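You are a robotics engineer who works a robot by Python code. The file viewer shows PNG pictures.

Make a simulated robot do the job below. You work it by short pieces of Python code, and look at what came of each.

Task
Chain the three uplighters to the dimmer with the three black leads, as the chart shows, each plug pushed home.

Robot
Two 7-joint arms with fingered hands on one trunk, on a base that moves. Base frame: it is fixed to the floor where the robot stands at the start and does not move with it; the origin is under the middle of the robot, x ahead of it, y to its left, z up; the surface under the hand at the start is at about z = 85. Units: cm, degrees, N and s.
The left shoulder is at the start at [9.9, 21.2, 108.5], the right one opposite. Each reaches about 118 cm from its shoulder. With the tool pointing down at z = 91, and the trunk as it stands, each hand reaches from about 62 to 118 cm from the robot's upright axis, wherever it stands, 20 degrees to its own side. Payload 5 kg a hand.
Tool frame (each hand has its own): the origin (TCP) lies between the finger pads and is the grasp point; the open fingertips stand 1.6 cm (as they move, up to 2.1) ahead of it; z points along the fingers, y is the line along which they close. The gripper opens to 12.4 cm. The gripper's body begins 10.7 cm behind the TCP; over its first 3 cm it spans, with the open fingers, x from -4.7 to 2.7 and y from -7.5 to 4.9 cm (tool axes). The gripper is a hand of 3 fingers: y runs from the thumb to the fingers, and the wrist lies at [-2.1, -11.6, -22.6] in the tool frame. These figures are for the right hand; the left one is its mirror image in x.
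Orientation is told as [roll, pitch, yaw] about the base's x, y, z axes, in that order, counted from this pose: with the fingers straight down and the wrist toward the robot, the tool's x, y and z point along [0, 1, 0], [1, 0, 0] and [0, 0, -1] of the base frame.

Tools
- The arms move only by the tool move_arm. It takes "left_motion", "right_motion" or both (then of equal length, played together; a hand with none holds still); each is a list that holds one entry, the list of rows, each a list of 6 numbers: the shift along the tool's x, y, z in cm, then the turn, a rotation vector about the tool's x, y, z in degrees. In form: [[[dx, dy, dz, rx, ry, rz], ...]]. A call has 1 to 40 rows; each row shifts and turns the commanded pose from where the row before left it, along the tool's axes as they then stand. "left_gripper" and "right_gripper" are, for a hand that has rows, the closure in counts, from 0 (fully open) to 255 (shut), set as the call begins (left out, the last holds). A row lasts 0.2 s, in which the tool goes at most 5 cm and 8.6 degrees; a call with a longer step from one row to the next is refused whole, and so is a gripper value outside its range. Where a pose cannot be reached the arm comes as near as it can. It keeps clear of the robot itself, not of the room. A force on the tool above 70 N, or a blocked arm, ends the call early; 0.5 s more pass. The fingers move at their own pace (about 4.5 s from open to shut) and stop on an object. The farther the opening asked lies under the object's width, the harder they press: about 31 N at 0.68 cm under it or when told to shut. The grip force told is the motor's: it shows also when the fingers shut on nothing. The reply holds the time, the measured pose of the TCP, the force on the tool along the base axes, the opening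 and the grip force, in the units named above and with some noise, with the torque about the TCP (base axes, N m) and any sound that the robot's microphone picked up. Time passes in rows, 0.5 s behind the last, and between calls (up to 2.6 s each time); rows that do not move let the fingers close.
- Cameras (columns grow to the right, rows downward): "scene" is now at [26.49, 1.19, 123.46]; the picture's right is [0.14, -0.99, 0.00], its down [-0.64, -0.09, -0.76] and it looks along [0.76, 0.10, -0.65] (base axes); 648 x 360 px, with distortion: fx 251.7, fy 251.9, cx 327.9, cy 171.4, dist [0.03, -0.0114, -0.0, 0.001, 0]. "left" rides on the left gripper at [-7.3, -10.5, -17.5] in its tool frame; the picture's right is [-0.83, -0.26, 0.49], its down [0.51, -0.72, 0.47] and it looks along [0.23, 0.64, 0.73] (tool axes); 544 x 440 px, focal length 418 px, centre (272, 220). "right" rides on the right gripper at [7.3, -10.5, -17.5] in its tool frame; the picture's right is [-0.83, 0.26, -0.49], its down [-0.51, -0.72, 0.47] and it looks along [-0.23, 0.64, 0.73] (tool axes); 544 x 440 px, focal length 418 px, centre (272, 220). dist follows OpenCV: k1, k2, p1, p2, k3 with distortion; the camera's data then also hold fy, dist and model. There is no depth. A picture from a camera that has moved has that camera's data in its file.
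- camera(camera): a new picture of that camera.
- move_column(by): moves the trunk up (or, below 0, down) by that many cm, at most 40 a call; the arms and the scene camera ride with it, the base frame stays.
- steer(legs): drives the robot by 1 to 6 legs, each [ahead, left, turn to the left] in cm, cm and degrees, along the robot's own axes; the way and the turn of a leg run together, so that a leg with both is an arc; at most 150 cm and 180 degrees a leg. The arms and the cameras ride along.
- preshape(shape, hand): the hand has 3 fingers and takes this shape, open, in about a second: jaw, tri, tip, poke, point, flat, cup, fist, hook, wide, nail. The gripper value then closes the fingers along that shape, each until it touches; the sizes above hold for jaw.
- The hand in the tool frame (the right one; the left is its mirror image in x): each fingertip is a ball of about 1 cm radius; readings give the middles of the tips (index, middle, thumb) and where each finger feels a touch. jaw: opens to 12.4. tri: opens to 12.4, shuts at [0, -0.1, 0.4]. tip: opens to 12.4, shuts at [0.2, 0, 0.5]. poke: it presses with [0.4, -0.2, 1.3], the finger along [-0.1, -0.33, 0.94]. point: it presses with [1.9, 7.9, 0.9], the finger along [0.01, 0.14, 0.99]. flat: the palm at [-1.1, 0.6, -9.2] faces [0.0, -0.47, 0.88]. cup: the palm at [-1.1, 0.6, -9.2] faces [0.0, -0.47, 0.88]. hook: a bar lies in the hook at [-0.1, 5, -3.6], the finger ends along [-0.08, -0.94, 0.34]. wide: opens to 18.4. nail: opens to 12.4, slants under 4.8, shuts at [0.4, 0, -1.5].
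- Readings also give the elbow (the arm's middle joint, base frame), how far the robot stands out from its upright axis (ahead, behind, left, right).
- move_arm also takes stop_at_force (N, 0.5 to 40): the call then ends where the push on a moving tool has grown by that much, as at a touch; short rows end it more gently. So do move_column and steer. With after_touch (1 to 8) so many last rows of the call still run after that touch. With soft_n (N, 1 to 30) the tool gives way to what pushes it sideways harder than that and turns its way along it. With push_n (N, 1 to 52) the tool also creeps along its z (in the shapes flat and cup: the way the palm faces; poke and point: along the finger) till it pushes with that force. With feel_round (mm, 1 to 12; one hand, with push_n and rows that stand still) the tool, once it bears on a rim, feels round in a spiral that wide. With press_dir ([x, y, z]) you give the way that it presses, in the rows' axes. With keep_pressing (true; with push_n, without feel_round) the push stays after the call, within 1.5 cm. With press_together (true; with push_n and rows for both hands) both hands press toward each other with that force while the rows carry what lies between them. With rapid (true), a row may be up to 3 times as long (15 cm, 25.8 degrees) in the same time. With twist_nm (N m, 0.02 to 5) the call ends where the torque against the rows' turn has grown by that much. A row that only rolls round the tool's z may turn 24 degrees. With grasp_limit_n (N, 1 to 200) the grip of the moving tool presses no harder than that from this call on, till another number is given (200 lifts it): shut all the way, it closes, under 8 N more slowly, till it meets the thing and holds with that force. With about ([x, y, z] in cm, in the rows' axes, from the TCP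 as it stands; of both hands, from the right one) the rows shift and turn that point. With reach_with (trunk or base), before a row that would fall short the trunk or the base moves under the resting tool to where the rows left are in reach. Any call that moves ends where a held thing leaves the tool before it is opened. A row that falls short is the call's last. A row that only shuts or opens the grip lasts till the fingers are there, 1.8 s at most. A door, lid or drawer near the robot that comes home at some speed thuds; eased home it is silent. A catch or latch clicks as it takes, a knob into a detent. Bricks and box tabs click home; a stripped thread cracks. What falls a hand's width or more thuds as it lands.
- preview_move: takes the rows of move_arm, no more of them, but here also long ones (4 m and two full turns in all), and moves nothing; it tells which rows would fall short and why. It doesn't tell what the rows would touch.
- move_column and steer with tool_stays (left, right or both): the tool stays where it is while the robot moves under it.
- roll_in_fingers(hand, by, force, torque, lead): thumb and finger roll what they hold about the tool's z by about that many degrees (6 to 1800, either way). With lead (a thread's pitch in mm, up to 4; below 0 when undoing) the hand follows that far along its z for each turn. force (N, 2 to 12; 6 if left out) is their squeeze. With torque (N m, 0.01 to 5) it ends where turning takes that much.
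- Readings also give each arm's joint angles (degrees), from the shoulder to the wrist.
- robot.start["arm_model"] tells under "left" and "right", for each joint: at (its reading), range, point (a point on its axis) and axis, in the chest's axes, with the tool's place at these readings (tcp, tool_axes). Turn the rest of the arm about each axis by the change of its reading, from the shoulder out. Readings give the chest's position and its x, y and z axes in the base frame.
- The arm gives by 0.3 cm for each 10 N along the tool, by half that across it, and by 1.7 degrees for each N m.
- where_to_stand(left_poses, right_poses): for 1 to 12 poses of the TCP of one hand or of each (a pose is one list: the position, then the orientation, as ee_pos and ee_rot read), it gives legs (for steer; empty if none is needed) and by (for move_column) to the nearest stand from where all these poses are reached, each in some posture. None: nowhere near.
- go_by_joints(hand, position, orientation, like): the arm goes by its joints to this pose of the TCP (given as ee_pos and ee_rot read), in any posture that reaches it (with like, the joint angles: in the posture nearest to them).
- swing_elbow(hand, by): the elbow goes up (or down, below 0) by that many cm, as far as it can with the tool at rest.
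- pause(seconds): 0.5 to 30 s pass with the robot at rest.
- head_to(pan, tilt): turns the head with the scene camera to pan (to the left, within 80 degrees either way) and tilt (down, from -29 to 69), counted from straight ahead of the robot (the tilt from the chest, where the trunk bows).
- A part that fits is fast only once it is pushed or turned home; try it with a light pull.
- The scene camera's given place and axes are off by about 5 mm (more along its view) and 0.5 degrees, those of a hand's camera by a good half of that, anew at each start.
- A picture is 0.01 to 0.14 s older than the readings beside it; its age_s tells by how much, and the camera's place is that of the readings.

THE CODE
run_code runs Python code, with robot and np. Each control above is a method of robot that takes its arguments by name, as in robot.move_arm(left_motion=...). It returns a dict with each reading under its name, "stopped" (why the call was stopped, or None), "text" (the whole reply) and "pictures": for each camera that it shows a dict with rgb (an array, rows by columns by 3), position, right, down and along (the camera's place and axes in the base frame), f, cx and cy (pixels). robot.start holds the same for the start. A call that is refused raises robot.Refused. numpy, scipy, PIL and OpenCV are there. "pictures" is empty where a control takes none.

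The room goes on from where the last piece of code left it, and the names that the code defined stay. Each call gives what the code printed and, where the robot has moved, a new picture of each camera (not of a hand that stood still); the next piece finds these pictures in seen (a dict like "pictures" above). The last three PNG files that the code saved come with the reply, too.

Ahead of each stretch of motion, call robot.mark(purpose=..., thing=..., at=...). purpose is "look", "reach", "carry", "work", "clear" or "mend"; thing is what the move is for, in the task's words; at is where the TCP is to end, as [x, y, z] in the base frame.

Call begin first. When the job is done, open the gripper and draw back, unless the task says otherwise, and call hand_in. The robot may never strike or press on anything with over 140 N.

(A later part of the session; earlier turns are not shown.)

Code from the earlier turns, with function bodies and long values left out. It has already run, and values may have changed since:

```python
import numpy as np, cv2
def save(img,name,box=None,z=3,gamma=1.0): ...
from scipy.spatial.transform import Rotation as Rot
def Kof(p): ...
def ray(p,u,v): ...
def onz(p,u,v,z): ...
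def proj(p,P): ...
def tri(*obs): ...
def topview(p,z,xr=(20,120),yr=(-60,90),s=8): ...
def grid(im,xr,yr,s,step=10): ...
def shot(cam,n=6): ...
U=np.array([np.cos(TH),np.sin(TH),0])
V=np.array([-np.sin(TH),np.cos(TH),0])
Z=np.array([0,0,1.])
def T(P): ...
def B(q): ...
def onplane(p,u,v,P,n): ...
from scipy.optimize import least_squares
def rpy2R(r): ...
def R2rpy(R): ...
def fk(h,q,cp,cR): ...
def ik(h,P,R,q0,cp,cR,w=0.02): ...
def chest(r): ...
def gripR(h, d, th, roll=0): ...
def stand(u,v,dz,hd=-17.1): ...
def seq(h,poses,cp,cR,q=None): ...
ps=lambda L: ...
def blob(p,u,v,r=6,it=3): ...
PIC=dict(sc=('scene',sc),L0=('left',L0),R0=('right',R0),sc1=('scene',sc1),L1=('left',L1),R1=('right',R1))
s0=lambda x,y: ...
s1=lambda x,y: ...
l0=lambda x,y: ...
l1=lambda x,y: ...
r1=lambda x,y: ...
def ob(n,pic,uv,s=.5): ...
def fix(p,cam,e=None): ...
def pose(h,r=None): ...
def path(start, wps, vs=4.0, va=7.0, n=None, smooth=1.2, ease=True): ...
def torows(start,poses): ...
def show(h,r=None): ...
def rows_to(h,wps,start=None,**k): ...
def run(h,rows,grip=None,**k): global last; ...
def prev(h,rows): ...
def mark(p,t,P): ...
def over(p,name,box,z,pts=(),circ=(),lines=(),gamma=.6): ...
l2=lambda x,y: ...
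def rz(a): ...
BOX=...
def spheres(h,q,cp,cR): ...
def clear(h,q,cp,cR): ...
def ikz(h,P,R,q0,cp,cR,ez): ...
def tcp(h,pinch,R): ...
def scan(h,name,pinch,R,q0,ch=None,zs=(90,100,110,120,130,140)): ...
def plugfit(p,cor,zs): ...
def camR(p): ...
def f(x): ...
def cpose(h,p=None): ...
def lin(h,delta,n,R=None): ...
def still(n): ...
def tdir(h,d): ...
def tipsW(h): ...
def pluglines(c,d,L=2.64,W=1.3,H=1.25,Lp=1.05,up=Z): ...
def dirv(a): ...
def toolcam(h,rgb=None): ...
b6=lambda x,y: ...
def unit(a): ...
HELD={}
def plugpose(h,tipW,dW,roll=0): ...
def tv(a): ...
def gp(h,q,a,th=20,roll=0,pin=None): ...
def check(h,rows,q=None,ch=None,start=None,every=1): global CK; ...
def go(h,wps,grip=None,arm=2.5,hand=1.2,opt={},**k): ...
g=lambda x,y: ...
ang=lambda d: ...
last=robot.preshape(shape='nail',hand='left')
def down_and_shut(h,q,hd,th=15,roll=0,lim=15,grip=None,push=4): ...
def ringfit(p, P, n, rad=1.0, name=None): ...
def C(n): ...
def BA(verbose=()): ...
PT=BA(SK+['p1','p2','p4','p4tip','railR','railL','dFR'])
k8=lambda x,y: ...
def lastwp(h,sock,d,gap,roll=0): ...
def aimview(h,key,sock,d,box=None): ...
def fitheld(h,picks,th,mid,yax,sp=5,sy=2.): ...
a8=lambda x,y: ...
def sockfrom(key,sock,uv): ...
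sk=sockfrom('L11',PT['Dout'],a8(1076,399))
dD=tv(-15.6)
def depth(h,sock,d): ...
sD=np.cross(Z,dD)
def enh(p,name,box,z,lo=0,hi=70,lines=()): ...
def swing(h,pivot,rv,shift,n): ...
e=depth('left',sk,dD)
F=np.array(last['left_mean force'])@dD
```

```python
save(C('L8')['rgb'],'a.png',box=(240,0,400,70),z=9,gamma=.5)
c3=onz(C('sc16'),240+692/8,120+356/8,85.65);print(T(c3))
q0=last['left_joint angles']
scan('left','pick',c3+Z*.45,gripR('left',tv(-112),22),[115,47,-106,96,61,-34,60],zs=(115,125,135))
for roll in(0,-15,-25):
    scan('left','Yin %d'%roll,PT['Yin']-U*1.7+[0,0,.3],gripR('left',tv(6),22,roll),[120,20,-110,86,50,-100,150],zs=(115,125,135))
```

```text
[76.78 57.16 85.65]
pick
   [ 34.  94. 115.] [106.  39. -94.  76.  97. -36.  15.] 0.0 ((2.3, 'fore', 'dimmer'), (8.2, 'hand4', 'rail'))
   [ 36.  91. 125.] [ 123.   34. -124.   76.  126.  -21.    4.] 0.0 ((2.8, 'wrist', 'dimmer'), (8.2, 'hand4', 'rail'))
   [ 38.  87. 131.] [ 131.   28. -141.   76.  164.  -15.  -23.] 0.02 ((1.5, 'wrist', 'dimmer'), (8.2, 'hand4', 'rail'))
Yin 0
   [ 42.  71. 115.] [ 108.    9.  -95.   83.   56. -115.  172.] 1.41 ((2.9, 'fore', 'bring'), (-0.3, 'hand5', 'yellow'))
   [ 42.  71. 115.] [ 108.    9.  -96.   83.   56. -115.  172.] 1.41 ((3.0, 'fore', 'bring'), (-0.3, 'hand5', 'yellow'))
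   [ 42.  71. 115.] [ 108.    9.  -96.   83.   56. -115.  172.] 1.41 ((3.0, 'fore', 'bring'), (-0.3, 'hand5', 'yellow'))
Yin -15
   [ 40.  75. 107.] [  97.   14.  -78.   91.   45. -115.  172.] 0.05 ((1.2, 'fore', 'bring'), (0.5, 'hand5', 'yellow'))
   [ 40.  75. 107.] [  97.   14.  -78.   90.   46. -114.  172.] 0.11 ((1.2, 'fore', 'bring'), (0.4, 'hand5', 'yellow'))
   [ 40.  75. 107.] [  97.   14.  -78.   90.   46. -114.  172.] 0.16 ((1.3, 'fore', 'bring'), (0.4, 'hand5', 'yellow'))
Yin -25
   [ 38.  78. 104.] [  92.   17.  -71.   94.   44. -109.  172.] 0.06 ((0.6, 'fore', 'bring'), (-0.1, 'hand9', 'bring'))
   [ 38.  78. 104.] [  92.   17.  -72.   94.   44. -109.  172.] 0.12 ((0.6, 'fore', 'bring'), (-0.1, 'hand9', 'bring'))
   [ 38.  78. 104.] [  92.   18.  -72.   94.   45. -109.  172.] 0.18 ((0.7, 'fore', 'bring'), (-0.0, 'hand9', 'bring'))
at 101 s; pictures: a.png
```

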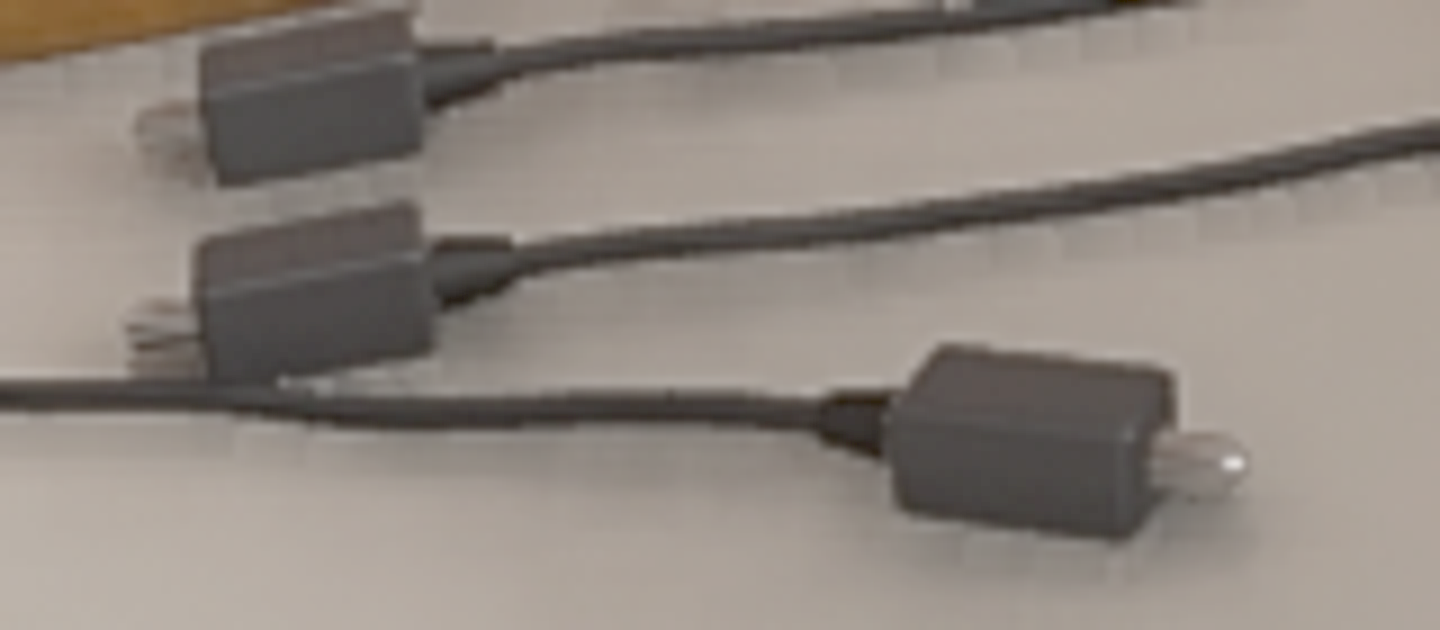

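```python
def chs(u,v,hd=0,dz=0):
    cp,cR=chest(last);x,y,a=last['robot x, y, heading'];M=rz(-17.1+hd-a)
    return B([u,v,dz])+M@(cp-[x,y,0]),M@cR
for roll in(12,25):
    scan('left','Yin %d'%roll,PT['Yin']-U*1.7+[0,0,.3],gripR('left',tv(6),22,roll),[120,20,-110,86,50,-100,150],zs=(120,130,140))
for st in[(-12,30),(-5,28),(-5,20)]:
    print(st)
    scan('left','pick',c3+Z*.45,gripR('left',tv(-112),20),[115,47,-106,96,61,-34,60],ch=chs(*st),zs=(115,122,130))
    scan('left','Yin',PT['Yin']-U*1.7+[0,0,.3],gripR('left',tv(6),20,0),[120,20,-110,86,50,-100,150],ch=chs(*st),zs=(115,122,130))
```

```text
Yin 12
   [ 43.  64. 120.] [ 116.    1. -111.   76.   66. -115.  172.] 1.52 ((3.9, 'fore', 'bring'), (-0.4, 'hand5', 'yellow'))
   [ 43.  64. 120.] [ 116.    1. -111.   76.   66. -115.  172.] 1.53 ((3.9, 'fore', 'bring'), (-0.4, 'hand5', 'yellow'))
   [ 43.  64. 121.] [ 116.    1. -111.   76.   66. -115.  172.] 1.53 ((3.9, 'fore', 'bring'), (-0.4, 'hand5', 'yellow'))
Yin 25
   [ 42.  57. 124.] [ 122.   -8. -127.   70.   77. -115.  172.] 0.53 ((0.7, 'wrist', 'rring'), (0.1, 'hand5', 'yellow'))
   [ 42.  57. 124.] [ 122.   -8. -127.   70.   77. -115.  172.] 0.53 ((0.7, 'wrist', 'rring'), (0.1, 'hand5', 'yellow'))
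   [ 42.  57. 124.] [ 122.   -8. -127.   70.   77. -115.  172.] 0.53 ((0.7, 'wrist', 'rring'), (0.1, 'hand5', 'yellow'))
(-12, 30)
pick
   [ 29.  84. 115.] [104.  48. -90.  71. 108. -41.  -4.] 0.0 ((2.5, 'fore', 'dimmer'), (8.3, 'hand4', 'rail'))
   [ 31.  83. 122.] [ 119.   46. -116.   71.  129.  -31.  -13.] 0.0 ((2.3, 'wrist', 'dimmer'), (8.3, 'hand4', 'rail'))
   [ 34.  79. 129.] [ 130.   39. -140.   71.  164.  -25.  -34.] 0.0 ((1.4, 'wrist', 'dimmer'), (8.3, 'hand4', 'rail'))
Yin
   [ 39.  69. 115.] [ 108.   26.  -95.   95.   54. -114.  169.] 0.0 ((3.2, 'fore', 'bring'), (0.4, 'hand5', 'yellow'))
   [ 40.  69. 118.] [ 113.   25. -101.   95.   59. -110.  172.] 0.03 ((4.2, 'fore', 'bring'), (0.4, 'hand5', 'yellow'))
   [ 40.  68. 119.] [ 113.   25. -101.   95.   59. -110.  172.] 0.1 ((4.3, 'fore', 'bring'), (0.3, 'hand5', 'yellow'))
(-5, 28)
pick
   [ 30.  87. 115.] [101.  57. -88.  84. 102. -39.   2.] 0.0 ((2.5, 'fore', 'dimmer'), (8.3, 'hand4', 'rail'))
   [ 32.  87. 122.] [ 119.   55. -114.   84.  117.  -29.   -4.] 0.0 ((2.7, 'wrist', 'dimmer'), (8.3, 'hand4', 'rail'))
   [ 36.  83. 130.] [ 134.   48. -141.   84.  152.  -20.  -27.] 0.0 ((1.7, 'wrist', 'dimmer'), (8.3, 'hand4', 'rail'))
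Yin
   [ 44.  72. 115.] [ 107.   32.  -95.  107.   55. -115.  172.] 1.86 ((3.3, 'fore', 'bring'), (-0.3, 'hand5', 'yellow'))
   [ 44.  72. 115.] [ 107.   32.  -95.  107.   55. -115.  172.] 1.86 ((3.4, 'fore', 'bring'), (-0.3, 'hand5', 'yellow'))
   [ 44.  72. 115.] [ 107.   32.  -95.  107.   55. -115.  172.] 1.86 ((3.4, 'fore', 'bring'), (-0.3, 'hand5', 'yellow'))
(-5, 20)
pick
   [ 28.  81. 115.] [100.  60. -85.  79. 110. -43. -11.] 0.0 ((2.4, 'wrist', 'dimmer'), (8.3, 'hand4', 'rail'))
   [ 30.  80. 122.] [ 119.   58. -114.   79.  129.  -33.  -19.] 0.0 ((2.0, 'wrist', 'dimmer'), (8.3, 'hand4', 'rail'))
   [ 34.  77. 130.] [ 135.   50. -144.   79.  164.  -26.  -42.] 0.0 ((1.2, 'wrist', 'dimmer'), (8.3, 'hand4', 'rail'))
Yin
   [ 40.  69. 115.] [ 106.   40.  -95.  111.   52. -115.  171.] 0.0 ((3.1, 'fore', 'bring'), (0.4, 'hand5', 'yellow'))
   [ 41.  69. 117.] [ 109.   40.  -98.  111.   54. -113.  172.] 0.04 ((3.6, 'fore', 'bring'), (0.4, 'hand5', 'yellow'))
   [ 41.  69. 117.] [ 109.   40.  -98.  111.   54. -113.  172.] 0.1 ((3.7, 'fore', 'bring'), (0.4, 'hand5', 'yellow'))
at 101 s; pictures: none, as the robot has not moved
```

```python
for st in[(-22,35)]:
    scan('left','Yin',PT['Yin']-U*1.7+[0,0,.3],gripR('left',tv(6),20,0),[120,20,-110,86,50,-100,150],ch=chs(*st),zs=(115,122,130))
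z9=lambda x,y:(240+x/9,y/9)
cs=np.array([onz(C('L8'),*z9(*a),z) for a,z in[((893,512),85),((1137,545),85),((938,340),86.28),((1178,368),86.28)]]);print(T(cs),ang(cs[1]-cs[0]),ang(cs[3]-cs[2]),T(cs.mean(0)))
q=T(c3-tv(-114)*.4)
mark('reach','first black lead, plug for yellow IN',c3)
wps=[gp('left',[50,78,103],-25,19),gp('left',[60,62,103],-70,20),gp('left',[q[0]-1,q[1],95],-110,21),gp('left',[q[0],q[1],88.6],-111,21)+(2.5,)]
go('left',wps)
L17=shot('left',5);PIC['L17']=('left',L17);tips=tipsW('left');print(T(tips))
over(C('L17'),'b.png',(210,230,350,370),8,circ=[(t,1) for t in tips],lines=pluglines(c3,tv(-114)),gamma=.5)
```

```text
Yin
   [ 32.  65. 115.] [ 108.   15.  -94.   73.   51. -109.  159.] 0.0 ((3.3, 'fore', 'bring'), (0.4, 'hand5', 'yellow'))
   [ 33.  63. 122.] [ 118.   13. -110.   73.   66. -100.  165.] 0.0 ((5.7, 'fore', 'bring'), (0.4, 'hand5', 'yellow'))
   [ 33.  59. 130.] [ 129.    6. -129.   73.   83.  -87.  168.] 0.0 ((6.9, 'w7', 'yring'), (0.4, 'hand5', 'yellow'))
[[77.09 58.85 85.  ]
 [75.74 56.42 85.  ]
 [78.15 58.21 86.28]
 [76.82 55.86 86.28]] -119.1 -119.5 [76.95 57.34 85.64]
check 20 (4.1, 'fore', 'dimmer', 19) (3.5, 'hand5', 'dimmer', 0) err 0.05 [106.  40. -90.  78.  92. -39.  19.] [ 33.  95. 115.]
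t 105.5 stop None | T [77.1  57.45 87.08] rot [-20.7, 0.1, -37.9] F [-0.19 -0.06 -0.9 ] w 2.35 g 0.1 
 tips [[-0.53, 2.25, -1.41], [1.29, -0.53, -5.65], [-0.27, -2.23, -1.75]] q [107.8, 40.1, -93.0, 77.5, 93.1, -38.1, 19.4] elbow [ 33.43  95.01 116.07]
  > left joints allow a turn about the tool's z of: [80.0, -150.0]
[[79.39 56.8  88.53]
 [77.93 60.78 91.85]
 [75.33 58.73 88.75]]
at 106 s; pictures: scene, left, b.png
```

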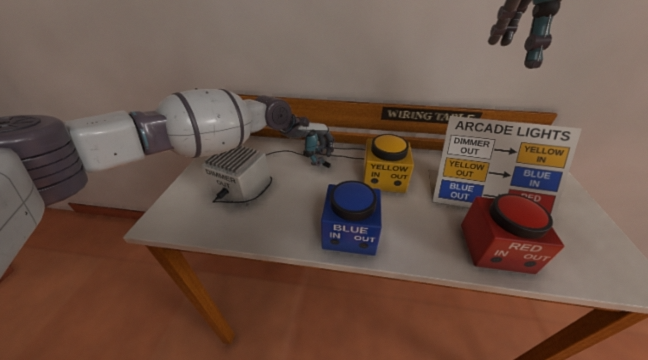

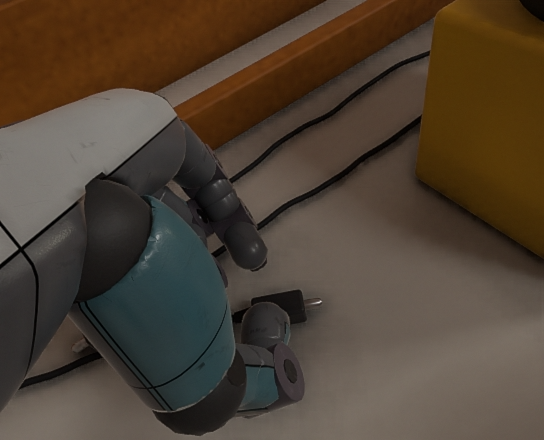

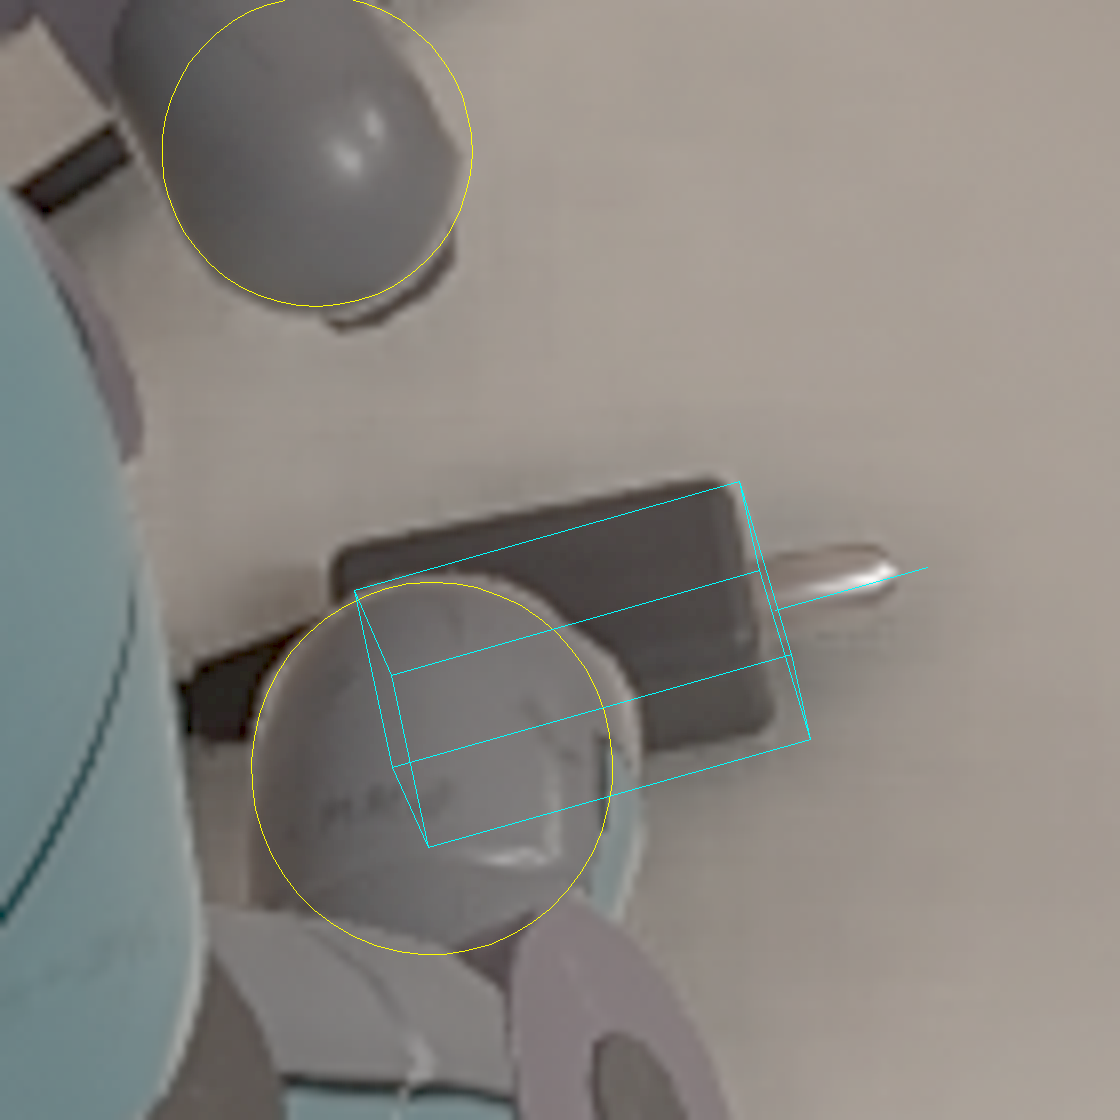

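```python
def fittable(p,picks,c0,hd0,h):
    sg=1 if h=='left' else -1
    def f(x):
        c=np.r_[x[:2],85.64];d=tv(x[2]);s=np.cross(Z,d)*sg
        return np.concatenate([proj(p,c+d*2.33 if k=='tip' else c+d*1.36*k[0]+s*.62*k[1]+Z*.62*k[2])-uv for k,uv in picks.items()])
    s=least_squares(f,np.r_[c0[:2],hd0]);print('plug',T(np.r_[s.x[:2],85.64]),round(s.x[2],1),s.fun.round(1));return np.r_[s.x[:2],85.64],s.x[2]
m8=lambda x,y:(210+x/8,230+y/8)
c3,hd=fittable(C('L17'),{(1,1,1):m8(728,470),(-1,1,1):m8(322,552),(1,-1,-1):m8(783,728),'tip':m8(899,570)},c3,-118,'left')
def pick(h,c,hd,key,th=18,back=.45,lim=15,push=4,arm=2,hand=0.,yo=4):
    sg=1 if h=='left' else -1;q=T(c-tv(hd)*back)
    go(h,[gp(h,[q[0],q[1],86.4],hd+yo*sg,th)],start=cpose(h,PIC[key][1]),vs=.8,va=4,hand=hand,arm=arm,ease=False)
    run(h,still(3),push_n=push,press_dir=tdir(h,-Z));tips=tipsW(h);print(T(tips))
    e=((tips[0]+tips[2])/2-c)@tv(hd);print('along',e)
    if max(tips[0][2],tips[2][2])<86.45 and -.85<e<0:
        run(h,still(6),grip=255,grasp_limit_n=lim,push_n=push,press_dir=tdir(h,-Z));print(T(tipsW(h)))
    handview(h)
def handview(h,name='b.png'):
    p=shot(h,6);box=(215,240,335,340) if h=='left' else (209,240,329,340)
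    over(fix(p,h),name,box,10,gamma=.45);return p
pick('left',c3,hd,'L17')
```

```text
plug [77.06 57.19 85.64] -119.0 [-0.1  0.3  0.7  0.1 -0.3 -0.4 -0.2  0.1]
check 3 (3.0, 'fore', 'dimmer', 2) (8.0, 'hand4', 'rail', 2) err 0.01 [107.  38. -93.  75.  94. -39.  12.] [ 34.  94. 115.]
t 106.5 stop None | T [77.3  57.29 84.85] rot [-18.1, 0.1, -41.9] F [-0.61 -0.4   0.  ] w 2.35 g 0.2 
 tips [[-0.53, 2.25, -1.41], [1.29, -0.53, -5.65], [-0.27, -2.23, -1.75]] q [106.2, 38.6, -92.4, 75.2, 93.8, -38.7, 13.1] elbow [ 33.78  93.73 115.1 ]
  > left joints allow a turn about the tool's z of: [70.0, -150.0]
t 107.4 stop None | T [77.23 57.3  84.41] rot [-18.2, 0.0, -42.2] F [-0.45 -0.24  3.4 ] w 2.38 g 0.1 
 tips [[-0.53, 2.25, -1.41], [1.29, -0.53, -5.65], [-0.27, -2.23, -1.75]] q [105.7, 38.4, -92.0, 74.8, 94.3, -38.7, 11.9] elbow [ 34.09  93.66 114.48]
  > left_mean force: [-0.03, -0.32, 1.03]
  > left_touch: [[0.19, 1.52, -0.59], -, [0.26, -1.41, -0.59]]
  > right_mean force: [-0.15, -0.06, 0.19]
  > left joints allow a turn about the tool's z of: [70.0, -150.0]
[[79.23 56.32 86.12]
 [78.   60.26 89.59]
 [75.32 58.53 86.36]]
along -0.31007614452423654
t 109.7 stop None | T [77.34 57.38 84.45] rot [-18.1, 0.0, -42.2] F [-0.32 -0.31  4.3 ] w 0.86 g 15.2 
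 tips [[-0.79, 1.15, -1.41], [1.31, -0.41, -6.92], [-0.26, -1.72, -1.68]] q [105.6, 38.4, -92.0, 74.7, 94.2, -38.7, 11.8] elbow [ 33.84  93.47 114.4 ]
  > left_mean force: [-0.1, 0.53, 3.82]
  > left_touch: [[-0.36, 0.52, -1.08], -, [-0.34, -0.88, -1.3]]
  > right_mean force: [0.04, 0.06, 0.0]
  > left joints allow a turn about the tool's z of: [70.0, -150.0]
[[78.17 56.55 85.97]
 [78.32 60.58 90.54]
 [75.81 58.29 86.05]]
at 110 s; pictures: scene, left, b.png
```

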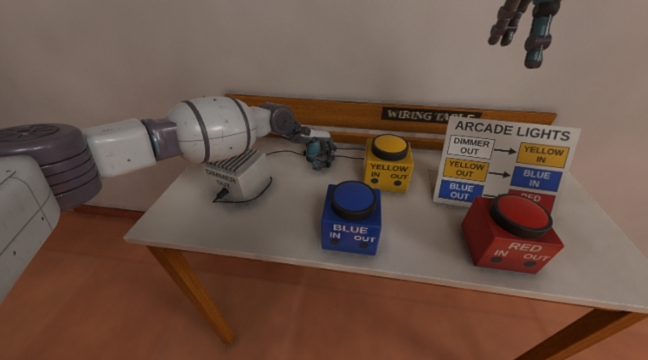

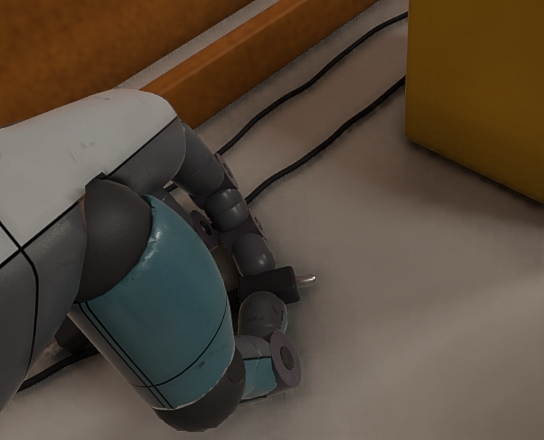

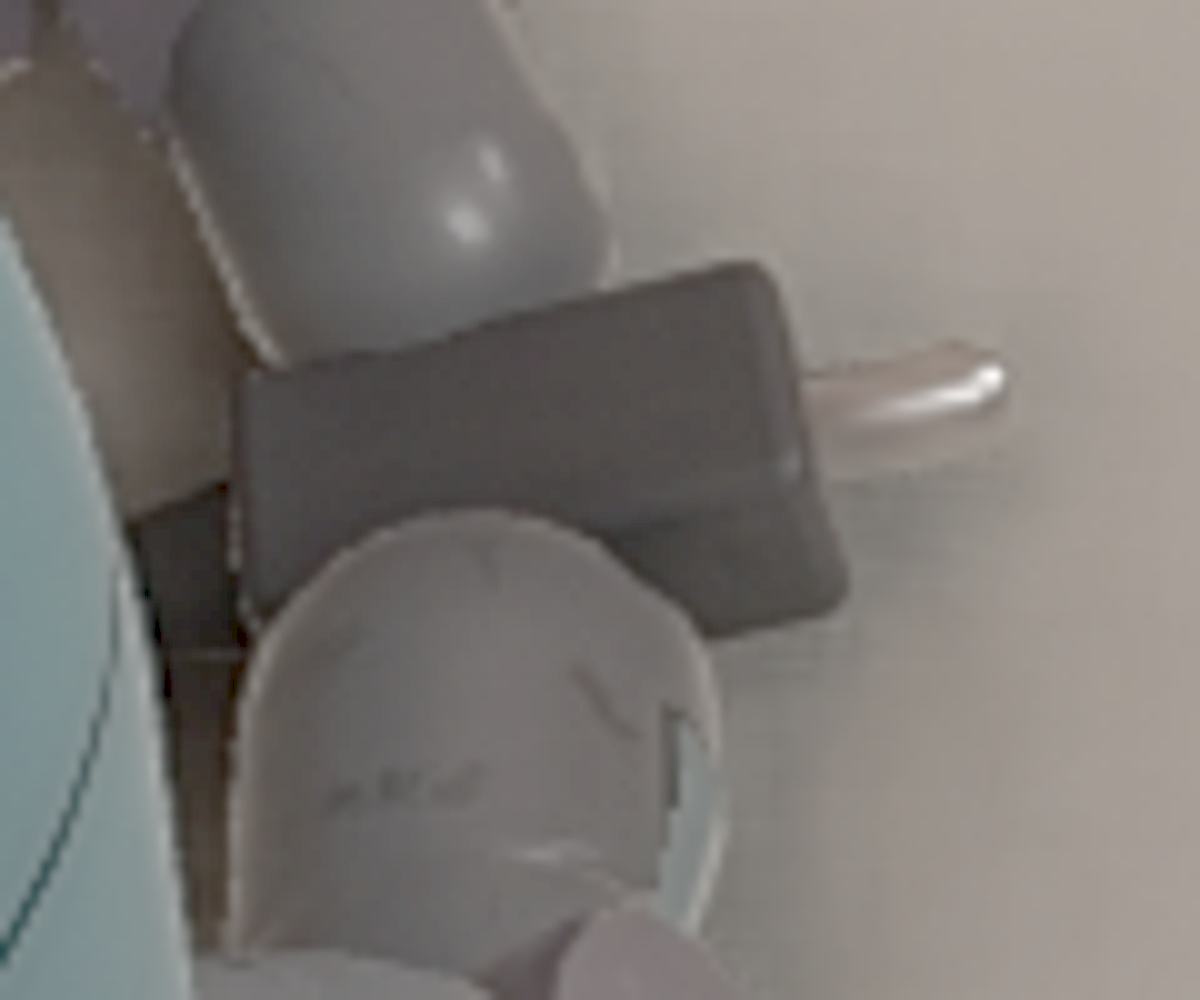

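```python
def fitlevel(h,picks,R,mid):
    # plug still level on the table: only its yaw and roll in the hand are free
    tc=toolcam(h);up=R.T@Z;sx=-1 if h=='left' else 1
    d0=unit(np.array([sx,0,0])-up*up[0]*sx);y0=np.cross(up,d0);y0*=np.sign(y0[1])
    def ax(x):
        M=Rot.from_rotvec(np.radians(x[4]*up)).as_matrix()@Rot.from_rotvec(np.radians(x[3]*d0)).as_matrix();return M@d0,M@y0,M@up
    def f(x):
        d,y,u=ax(x);o=[]
        for k,uv in picks.items():
            P=x[:3]+d*2.33 if k=='tip' else x[:3]+d*k[0]*1.36+y*k[1]*.615+u*k[2]*.615
            o+=list((proj(tc,P)-uv)/.6)
        return np.r_[o,((x[:3]-mid)@y)/.06,x[3]/6]
    s=least_squares(f,np.r_[mid,0,0]);d,y,u=ax(s.x)
    print('centre-mid',np.array([(s.x[:3]-mid)@a for a in(d,y,u)]),'ang',s.x[3:],'d',d,'tip',s.x[:3]+d*2.33,'z',(pose(h)[0]+R@s.x[:3])[2],s.fun.round(1))
    HELD[h]=dict(tip=s.x[:3]+d*2.33,d=d,u=u,y=y,mid=mid,th=np.degrees(np.arcsin(d[2])));REF[h]=dict(HELD[h])
REF={}
def midof(h):
    t=np.array(last[h+'_fingertips']);return (t[0]+t[2])/2+[0,.07,0]
hv=lambda x,y:(215+x/10,240+y/10)
fitlevel('left',{(1,1,1):hv(770,252),(-1,1,1):hv(231,380),(1,-1,1):hv(818,478),(1,-1,-1):hv(857,605),'tip':hv(1012,382)},pose('left')[1],midof('left'))
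mark('carry','first black lead, plug for yellow IN',PT['Yin']-U*4)
P,R=pose('left')
go('left',[(P+Z*2.5,R,.8),gp('left',[76,56.5,90.5],-100,18)],vs=1.6,va=5,smooth=.7)
p=handview('left')
```

```text
centre-mid [ 0.37  0.01 -0.38] ang [-0.47 -8.21] d [-0.94 -0.14  0.31] tip [-2.95 -0.59 -0.35] z 85.70228349487593 [ 0.6  0.5 -0.7  0.2 -0.4 -0.3  0.3 -0.7  0.3  0.3  0.2 -0.1]
check 8 (2.8, 'fore', 'dimmer', 0) (7.8, 'hand4', 'rail', 0) err 0.04 [111.  41. -95.  86.  72. -40.  48.] [ 33.  96. 118.]
t 111.7 stop None | T [76.05 56.3  88.52] rot [-18.1, 0.2, -26.8] F [-0.29 -0.09  0.1 ] w 0.75 g 6.8 
 tips [[-0.59, 1.14, -1.43], [1.33, -0.2, -7.09], [-0.34, -1.69, -1.69]] q [111.5, 41.2, -96.9, 86.0, 72.4, -39.6, 49.1] elbow [ 33.25  95.42 118.48]
  > left_touch: [[-0.47, 0.5, -1.44], -, [-0.44, -0.92, -1.53]]
  > left joints allow a turn about the tool's z of: [120.0, -150.0]
at 112 s; pictures: scene, left, b.png
```

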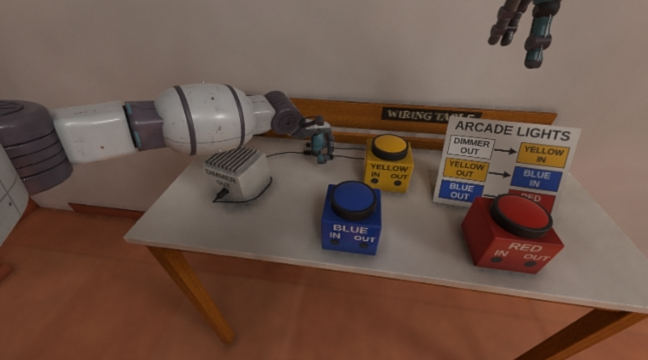

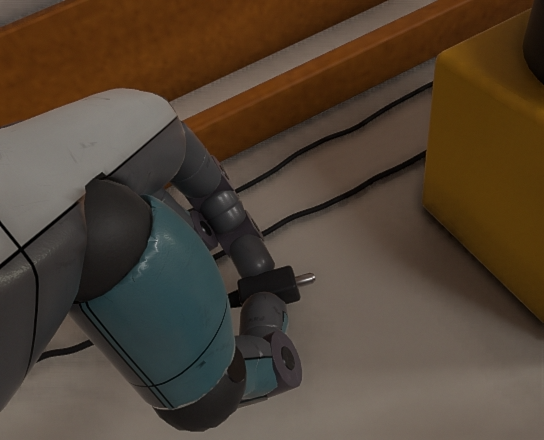

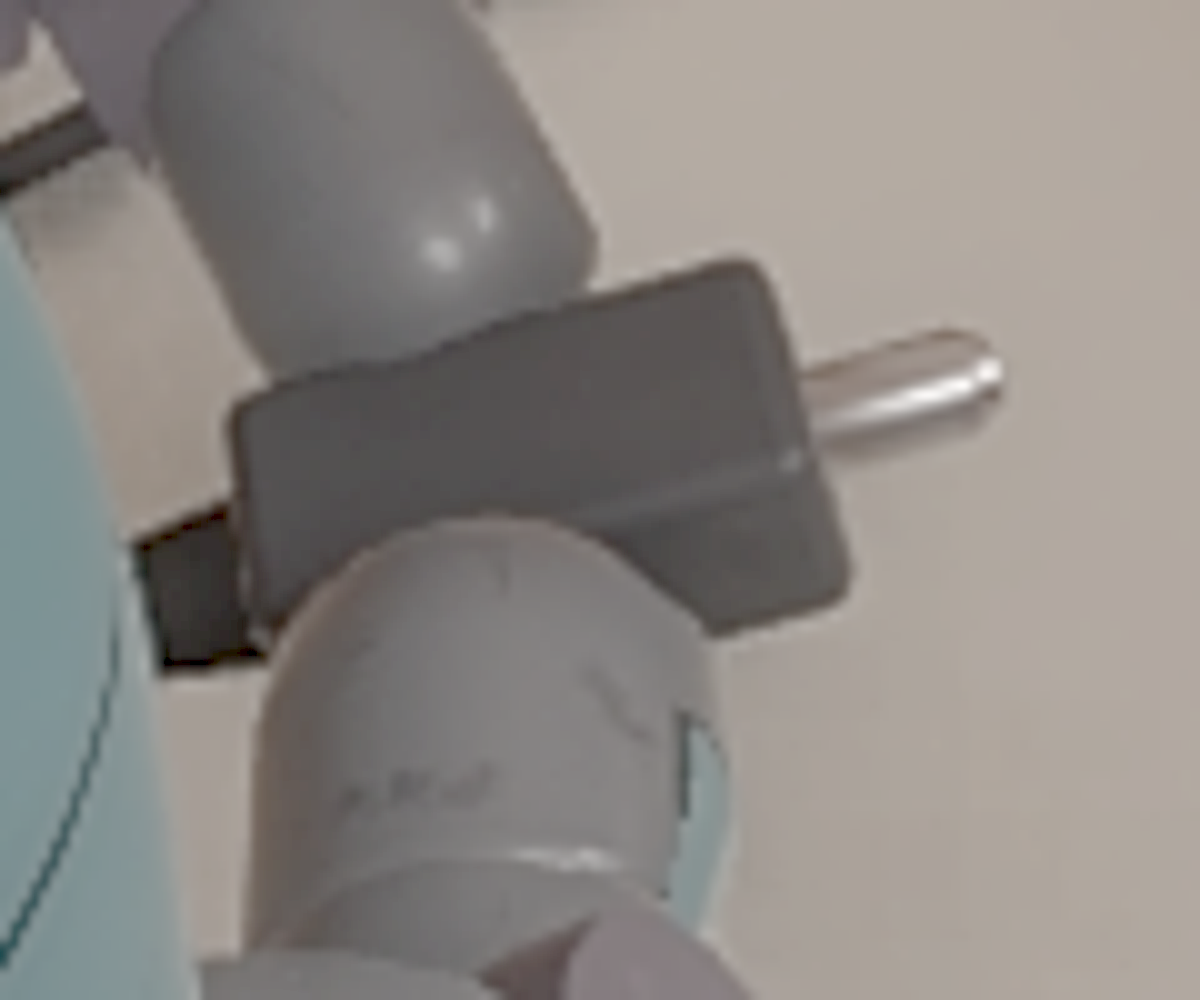

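```python
print('blue',T(onz(C('L7'),297,175,85.3)),T(onz(C('L7'),443,238,85.3)),T(onplane(C('L7'),273.5,44,B([0,53.6,0]),V)),T(onplane(C('L7'),474,92,B([0,53.6,0]),V)),T(onz(C('L8'),446,217,85.3)),T(onz(C('L8'),509,403,85.3)))
print([T(onz(C('sc1'),*s1(*a),96.2)) for a in[(668,427),(903,447),(905,612),(637,588)]],T(onz(C('sc'),*s0(781,543),85.3)),T(onz(C('sc'),*s0(752,421),96.2)))
BOX['blue']=([50.6,47.1,90.6],[5.9,6.5,5.6],np.eye(3));BOX['yellow']=([73,38.15,90.6],[5.9,6.5,5.6],np.eye(3));BOX['red']=([51.4,12.25,90.6],[5.9,6.5,5.6],np.eye(3))
RING={'yring':[73,38.15],'bring':[50.6,47.1],'rring':[51.4,12.25]}
for k in RING: BOX.pop(k,None)
HS=np.array([[1.0,3.7,-3.0,1.2],[1.5,4.5,-6.0,1.3],[1.4,2.8,-10,1.7],[-1.9,3,-10,1.8],[-1.5,3.6,-5.5,1.4],[.1,-4.6,-3.2,1.4],[0,-5.8,-7.2,1.8],[0,-4.3,-10,2.3],[-.5,0,-12.3,3.3],[-1.2,-4,-14.5,3.4],[7.3,-10.8,-18.3,2.2],[-1.9,0,-11.5,1.8]])
def clear(h,q,cp,cR):
    sp=spheres(h,q,cp,cR);c=T(np.array([s[1] for s in sp]));r=np.array([s[2] for s in sp]);res=[]
    for n in list(BOX)+list(RING):
        if n in BOX: m,hs,Rb=BOX[n];e=np.abs((c-m)@Rb)-hs
        else: e=np.stack([np.linalg.norm(c[:,:2]-RING[n],axis=1)-5.4,np.abs(c[:,2]-97.7)-1.9],1)
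        d=np.linalg.norm(np.maximum(e,0),axis=1)+np.minimum(e.max(1),0)-r
        res+=[(round(float(x),1),s[0],n) for x,s in zip(d,sp)]
    return min(x for x in res if x[1][0]!='h'),min(x for x in res if x[1][0]=='h' and x[2]!='table')
HELD['left']['d']=unit([-.945,-.095,.31]);HELD['left']['tip']=np.array([-2.95,-.49,-.35])
w1=[gp('left',[74,57,95],-55,14),gp('left',[73.3,57,99],-5,10)]
rows=rows_to('left',w1,vs=3,va=7);q1=check('left',rows)
cp,cR=chest(last)
for s in np.linspace(0,1,5): print(clear('left',q1,cp+B([-10,-10,0])*s,cR))
st=(w1[-1][0]+B([-10,-10,0]),w1[-1][1])
w2=[gp('left',[63.3,41.6,97],4,10),gp('left',[63.5,41.4,91],5,13)+(1.5,),lastwp('left',PT['Yin'],U,.6)+(1,)]
check('left',rows_to('left',w2,start=st,vs=2.5,va=4,smooth=.8),q=q1,ch=(cp+B([-10,-10,0]),cR),start=st)
```

```text
blue [56.48 53.68 85.3 ] [44.83 53.54 85.3 ] [56.32 53.6  96.12] [44.83 53.6  96.23] [56.16 53.89 85.3 ] [44.89 53.72 85.3 ]
[array([55.83, 53.45, 96.2 ]), array([56.1 , 40.72, 96.2 ]), array([45.05, 40.79, 96.2 ]), array([44.62, 53.32, 96.2 ])] [56.42 40.82 85.3 ] [56.24 40.66 96.2 ]
check 16 (6.9, 'fore', 'dimmer', 0) (7.6, 'hand5', 'yellow', 11) err 0.03 [ 115.   23.  -91.   83.   58. -112.  142.] [ 41.  82. 121.]
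((13.3, 'w7', 'yring'), (7.6, 'hand6', 'yring'))
((13.1, 'w7', 'yring'), (5.6, 'hand5', 'yellow'))
((12.8, 'fore', 'bring'), (3.9, 'hand5', 'yellow'))
((12.5, 'w7', 'bring'), (3.6, 'hand5', 'yellow'))
((12.4, 'w7', 'bring'), (4.9, 'hand5', 'yring'))
check 10 (3.5, 'fore', 'bring', 9) (0.3, 'hand3', 'blue', 9) err 0.01 [ 109.   15.  -94.   76.   53. -110.  160.] [ 32.  66. 115.]
at 112 s; pictures: none, as the robot has not moved
```

```python
go('left',w1,vs=3,va=7)
last=robot.steer(legs=[[-10,-10,0]]);show('left');print(T(np.r_[last['robot x, y, heading'][:2],0]))
go('left',[gp('left',[63.1,41.4,97],4,10),gp('left',[63.3,41.2,93],5,12)+(1.5,)],vs=2.5,va=4,smooth=.8,hand=.8)
aimview('left','L18',PT['Yin'],U,box=(215,240,385,380))
p=handview('left','a.png')
```

```text
check 16 (6.9, 'fore', 'dimmer', 0) (7.6, 'hand5', 'yellow', 11) err 0.03 [ 115.   23.  -91.   83.   58. -112.  142.] [ 41.  82. 121.]
t 115.4 stop None | T [73.15 57.24 97.46] rot [-10.1, -0.1, 67.7] F [ 0.76 -0.08 -0.5 ] w 0.79 g 6.8 
 tips [[-0.59, 1.14, -1.43], [1.33, -0.2, -7.09], [-0.27, -1.69, -1.72]] q [120.6, 22.9, -98.7, 82.8, 64.1, -107.7, 144.8] elbow [ 40.84  82.22 124.7 ]
  > left_touch: [[-0.37, 0.45, -1.32], -, [-0.41, -0.9, -1.6]]
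  > left joints allow a turn about the tool's z of: [130.0, -30.0]
t 117.4 stop None | T [63.12 47.07 97.43] rot [-10.2, -0.3, 67.5] F [-0.02  0.41  0.2 ] w 0.79 g 6.5 
 tips [[-0.59, 1.14, -1.43], [1.33, -0.2, -7.09], [-0.44, -1.86, -1.75]] q [120.6, 22.9, -98.7, 82.9, 64.1, -107.7, 144.7] elbow [ 30.68  72.07 124.72]
  > left_touch: [[-0.54, 0.52, -1.28], -, [-0.39, -0.83, -1.61]]
[-21.87  34.98   0.  ]
check 7 (8.4, 'fore', 'bring', 6) (2.0, 'hand3', 'bring', 6) err 0.01 [ 115.   14.  -99.   74.   65. -110.  156.] [ 32.  65. 120.]
t 119.2 stop None | T [63.29 41.34 91.46] rot [-11.8, 0.2, 78.1] F [ 0.23  0.28 -0.3 ] w 0.79 g 6.6 
 tips [[-0.59, 1.14, -1.43], [1.33, -0.2, -7.09], [-0.44, -1.86, -1.75]] q [119.3, 13.4, -105.4, 73.8, 70.8, -105.4, 158.1] elbow [ 32.81  64.33 123.71]
  > left_touch: [[-0.52, 0.52, -1.38], -, [-0.4, -0.96, -1.6]]
  > left joints allow a turn about the tool's z of: [140.0, -20.0]
tip-socket (along,left,up): cam [-0.87 -0.29  3.54] read [-0.95 -0.28  3.46] dir [ 0.99 -0.01 -0.11]
at 119 s; pictures: scene, right, left, b.png, a.png
```

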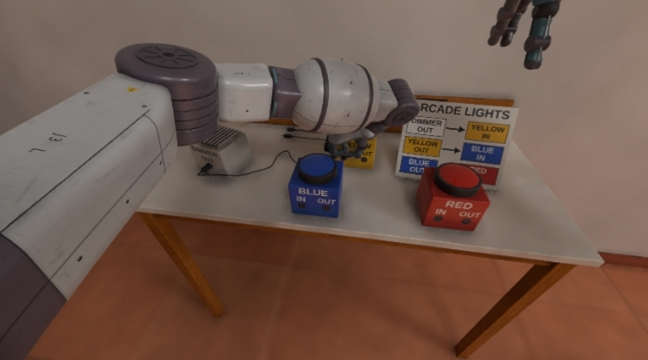

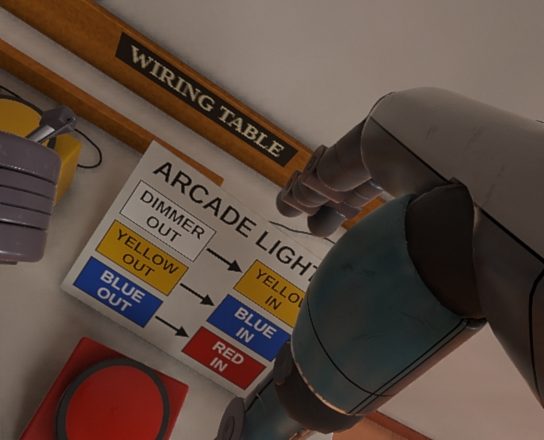

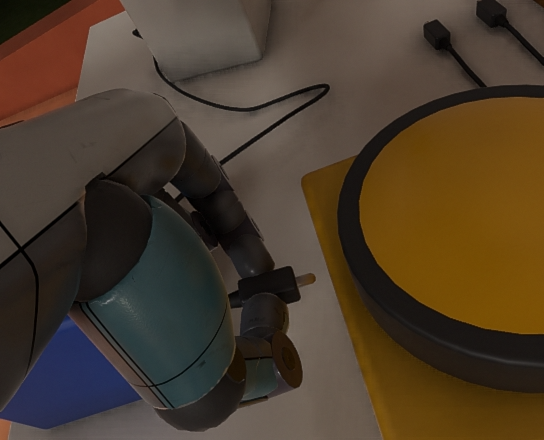

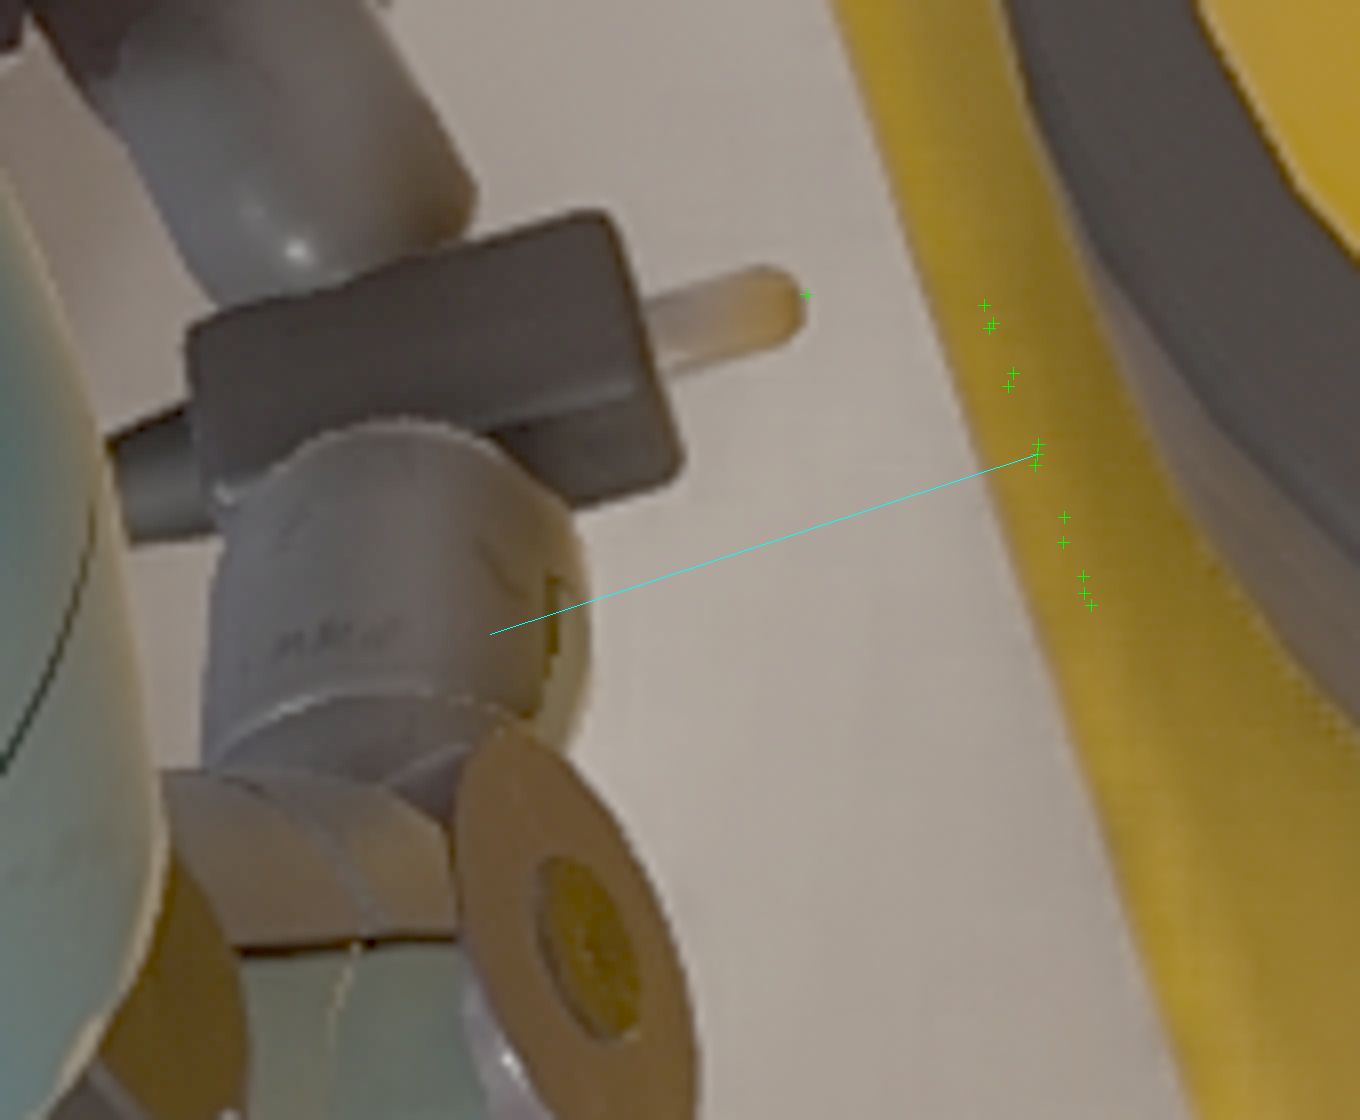

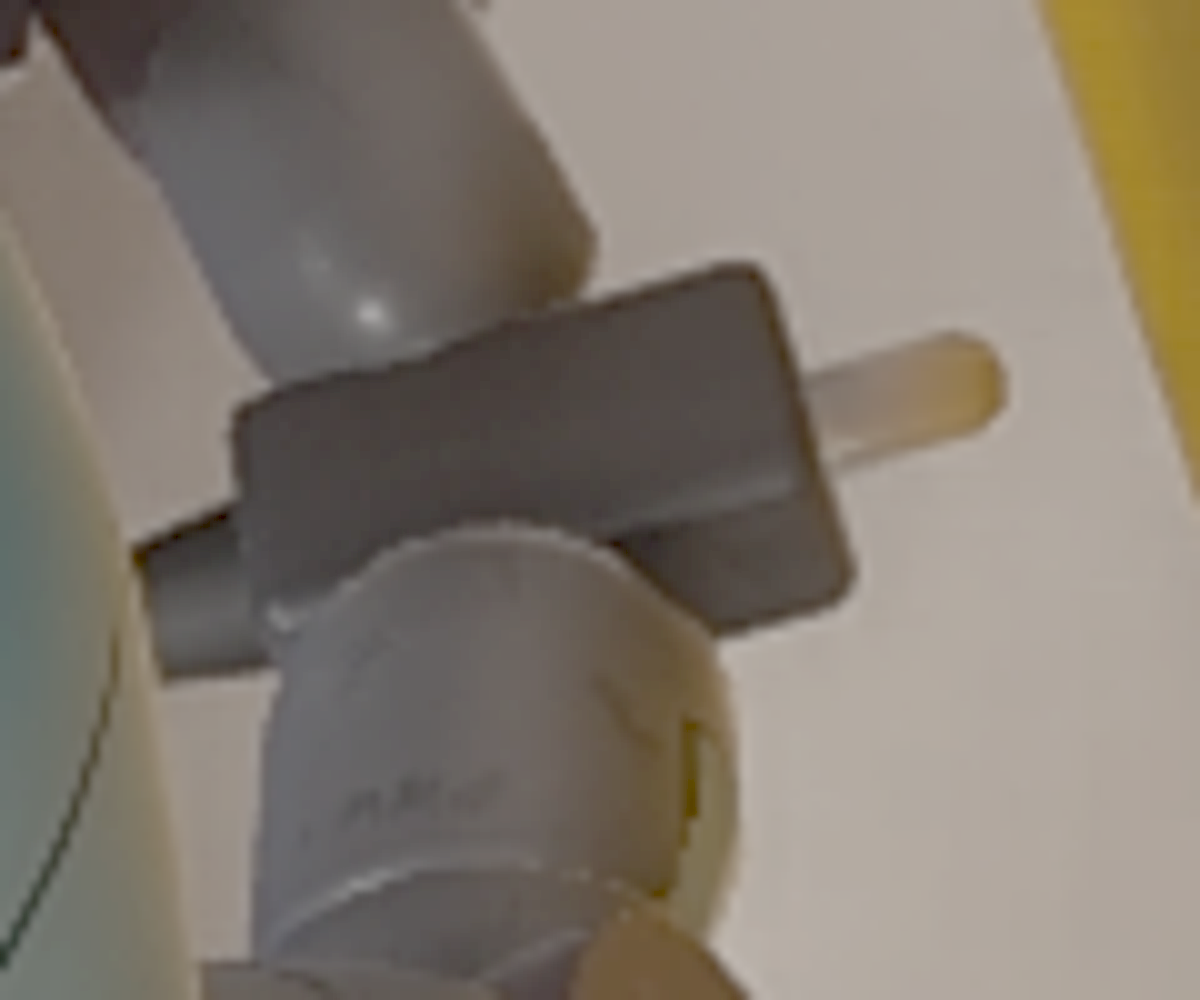

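```python
a=onz(C('L18'),215+830/8,240,96.0);b=onz(C('L18'),215+1195/8,380,96.0);print(T(a),T(b),ang(a-b)-90,T(onz(C('L18'),300.5,177.5,96.1)),T(onz(C('L18'),352,157,96.1)))
HELD['left']['d']=unit([-.943,-.12,.31]);HELD['left']['tip']=np.array([-2.93,-.53,-.32])
def settle(h,sock,d,gap):
    e=depth(h,sock,d);A=np.stack([d,np.cross(Z,d),Z],1)
    return A@np.array([-gap-e[0],-e[1]*.8,-e[2]*.8])
def push(h,sock,d,N,n=8,pre=None):
    run(h,(lin(h,pre,2) if pre is not None else [])+still(n),push_n=N,press_dir=tdir(h,d))
    e=depth(h,sock,d);print('   torque',np.array(last[h+'_wrist_torque'])@np.stack([d,np.cross(Z,d),Z],1));return e
sk=PT['Yin'].copy()
w=lastwp('left',sk,U,.55)
mark('work','first black lead, plug into yellow IN',w[0]+U*1.55)
go('left',[w+(1,)],va=3,smooth=.7,hand=.2)
c=settle('left',sk,U,.2);print(T(c))
if np.linalg.norm(T(c)[1:])>.12: run('left',lin('left',c,2));c=None
e=push('left',sk,U,7,8,c)
p=handview('left')
```

```text
[67.1  40.62 96.  ] [67.11 34.92 96.  ] 0.09999999999999432 [67.19 44.14 96.1 ] [69.67 44.21 96.1 ]
check 6 (5.6, 'fore', 'bring', 5) (0.3, 'hand3', 'blue', 5) err 0.0 [ 117.   13. -107.   75.   66. -103.  165.] [ 33.  64. 121.]
t 120.8 stop None | T [63.81 41.57 87.79] rot [-18.0, 0.0, 79.7] F [ 0.75 -0.4   0.  ] w 0.79 g 6.7 
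 tips [[-0.59, 1.14, -1.43], [1.33, -0.2, -7.09], [-0.44, -1.86, -1.75]] q [117.3, 13.2, -107.8, 75.0, 66.5, -102.5, 165.3] elbow [ 32.72  64.23 121.54]
  > left_touch: [[-0.43, 0.49, -1.36], -, [-0.41, -0.9, -1.69]]
  > left joints allow a turn about the tool's z of: [150.0, -10.0]
   tip-socket [-0.49  0.07  0.17] [-0.56 -0.03  0.06] meanF [ 0.75 -0.4   0.  ]
[ 0.32 -0.02 -0.09]
t 122.9 stop None | T [64.79 41.59 87.85] rot [-18.1, 0.0, 79.8] F [-4.74  0.11  0.2 ] w 0.78 g 15.4 
 tips [[-0.59, 1.14, -1.43], [1.33, -0.2, -7.09], [-0.31, -1.66, -1.74]] q [117.0, 12.6, -107.7, 73.0, 66.1, -102.0, 164.0] elbow [ 32.74  64.05 121.37]
  > left_mean force: [-3.61, 0.99, 0.0]
  > left_touch: [[-0.31, 0.53, -1.22], -, [-0.4, -0.91, -1.27]]
  > right_mean force: [-0.06, 0.05, -0.13]
  > left joints allow a turn about the tool's z of: [360.0, -20.0]
   tip-socket [0.22 0.04 0.15] [ 0.43 -0.    0.12] meanF [-3.74 -0.12  0.  ]
   torque [-0.03 -0.07  0.02]
at 123 s; pictures: scene, left, b.png
```

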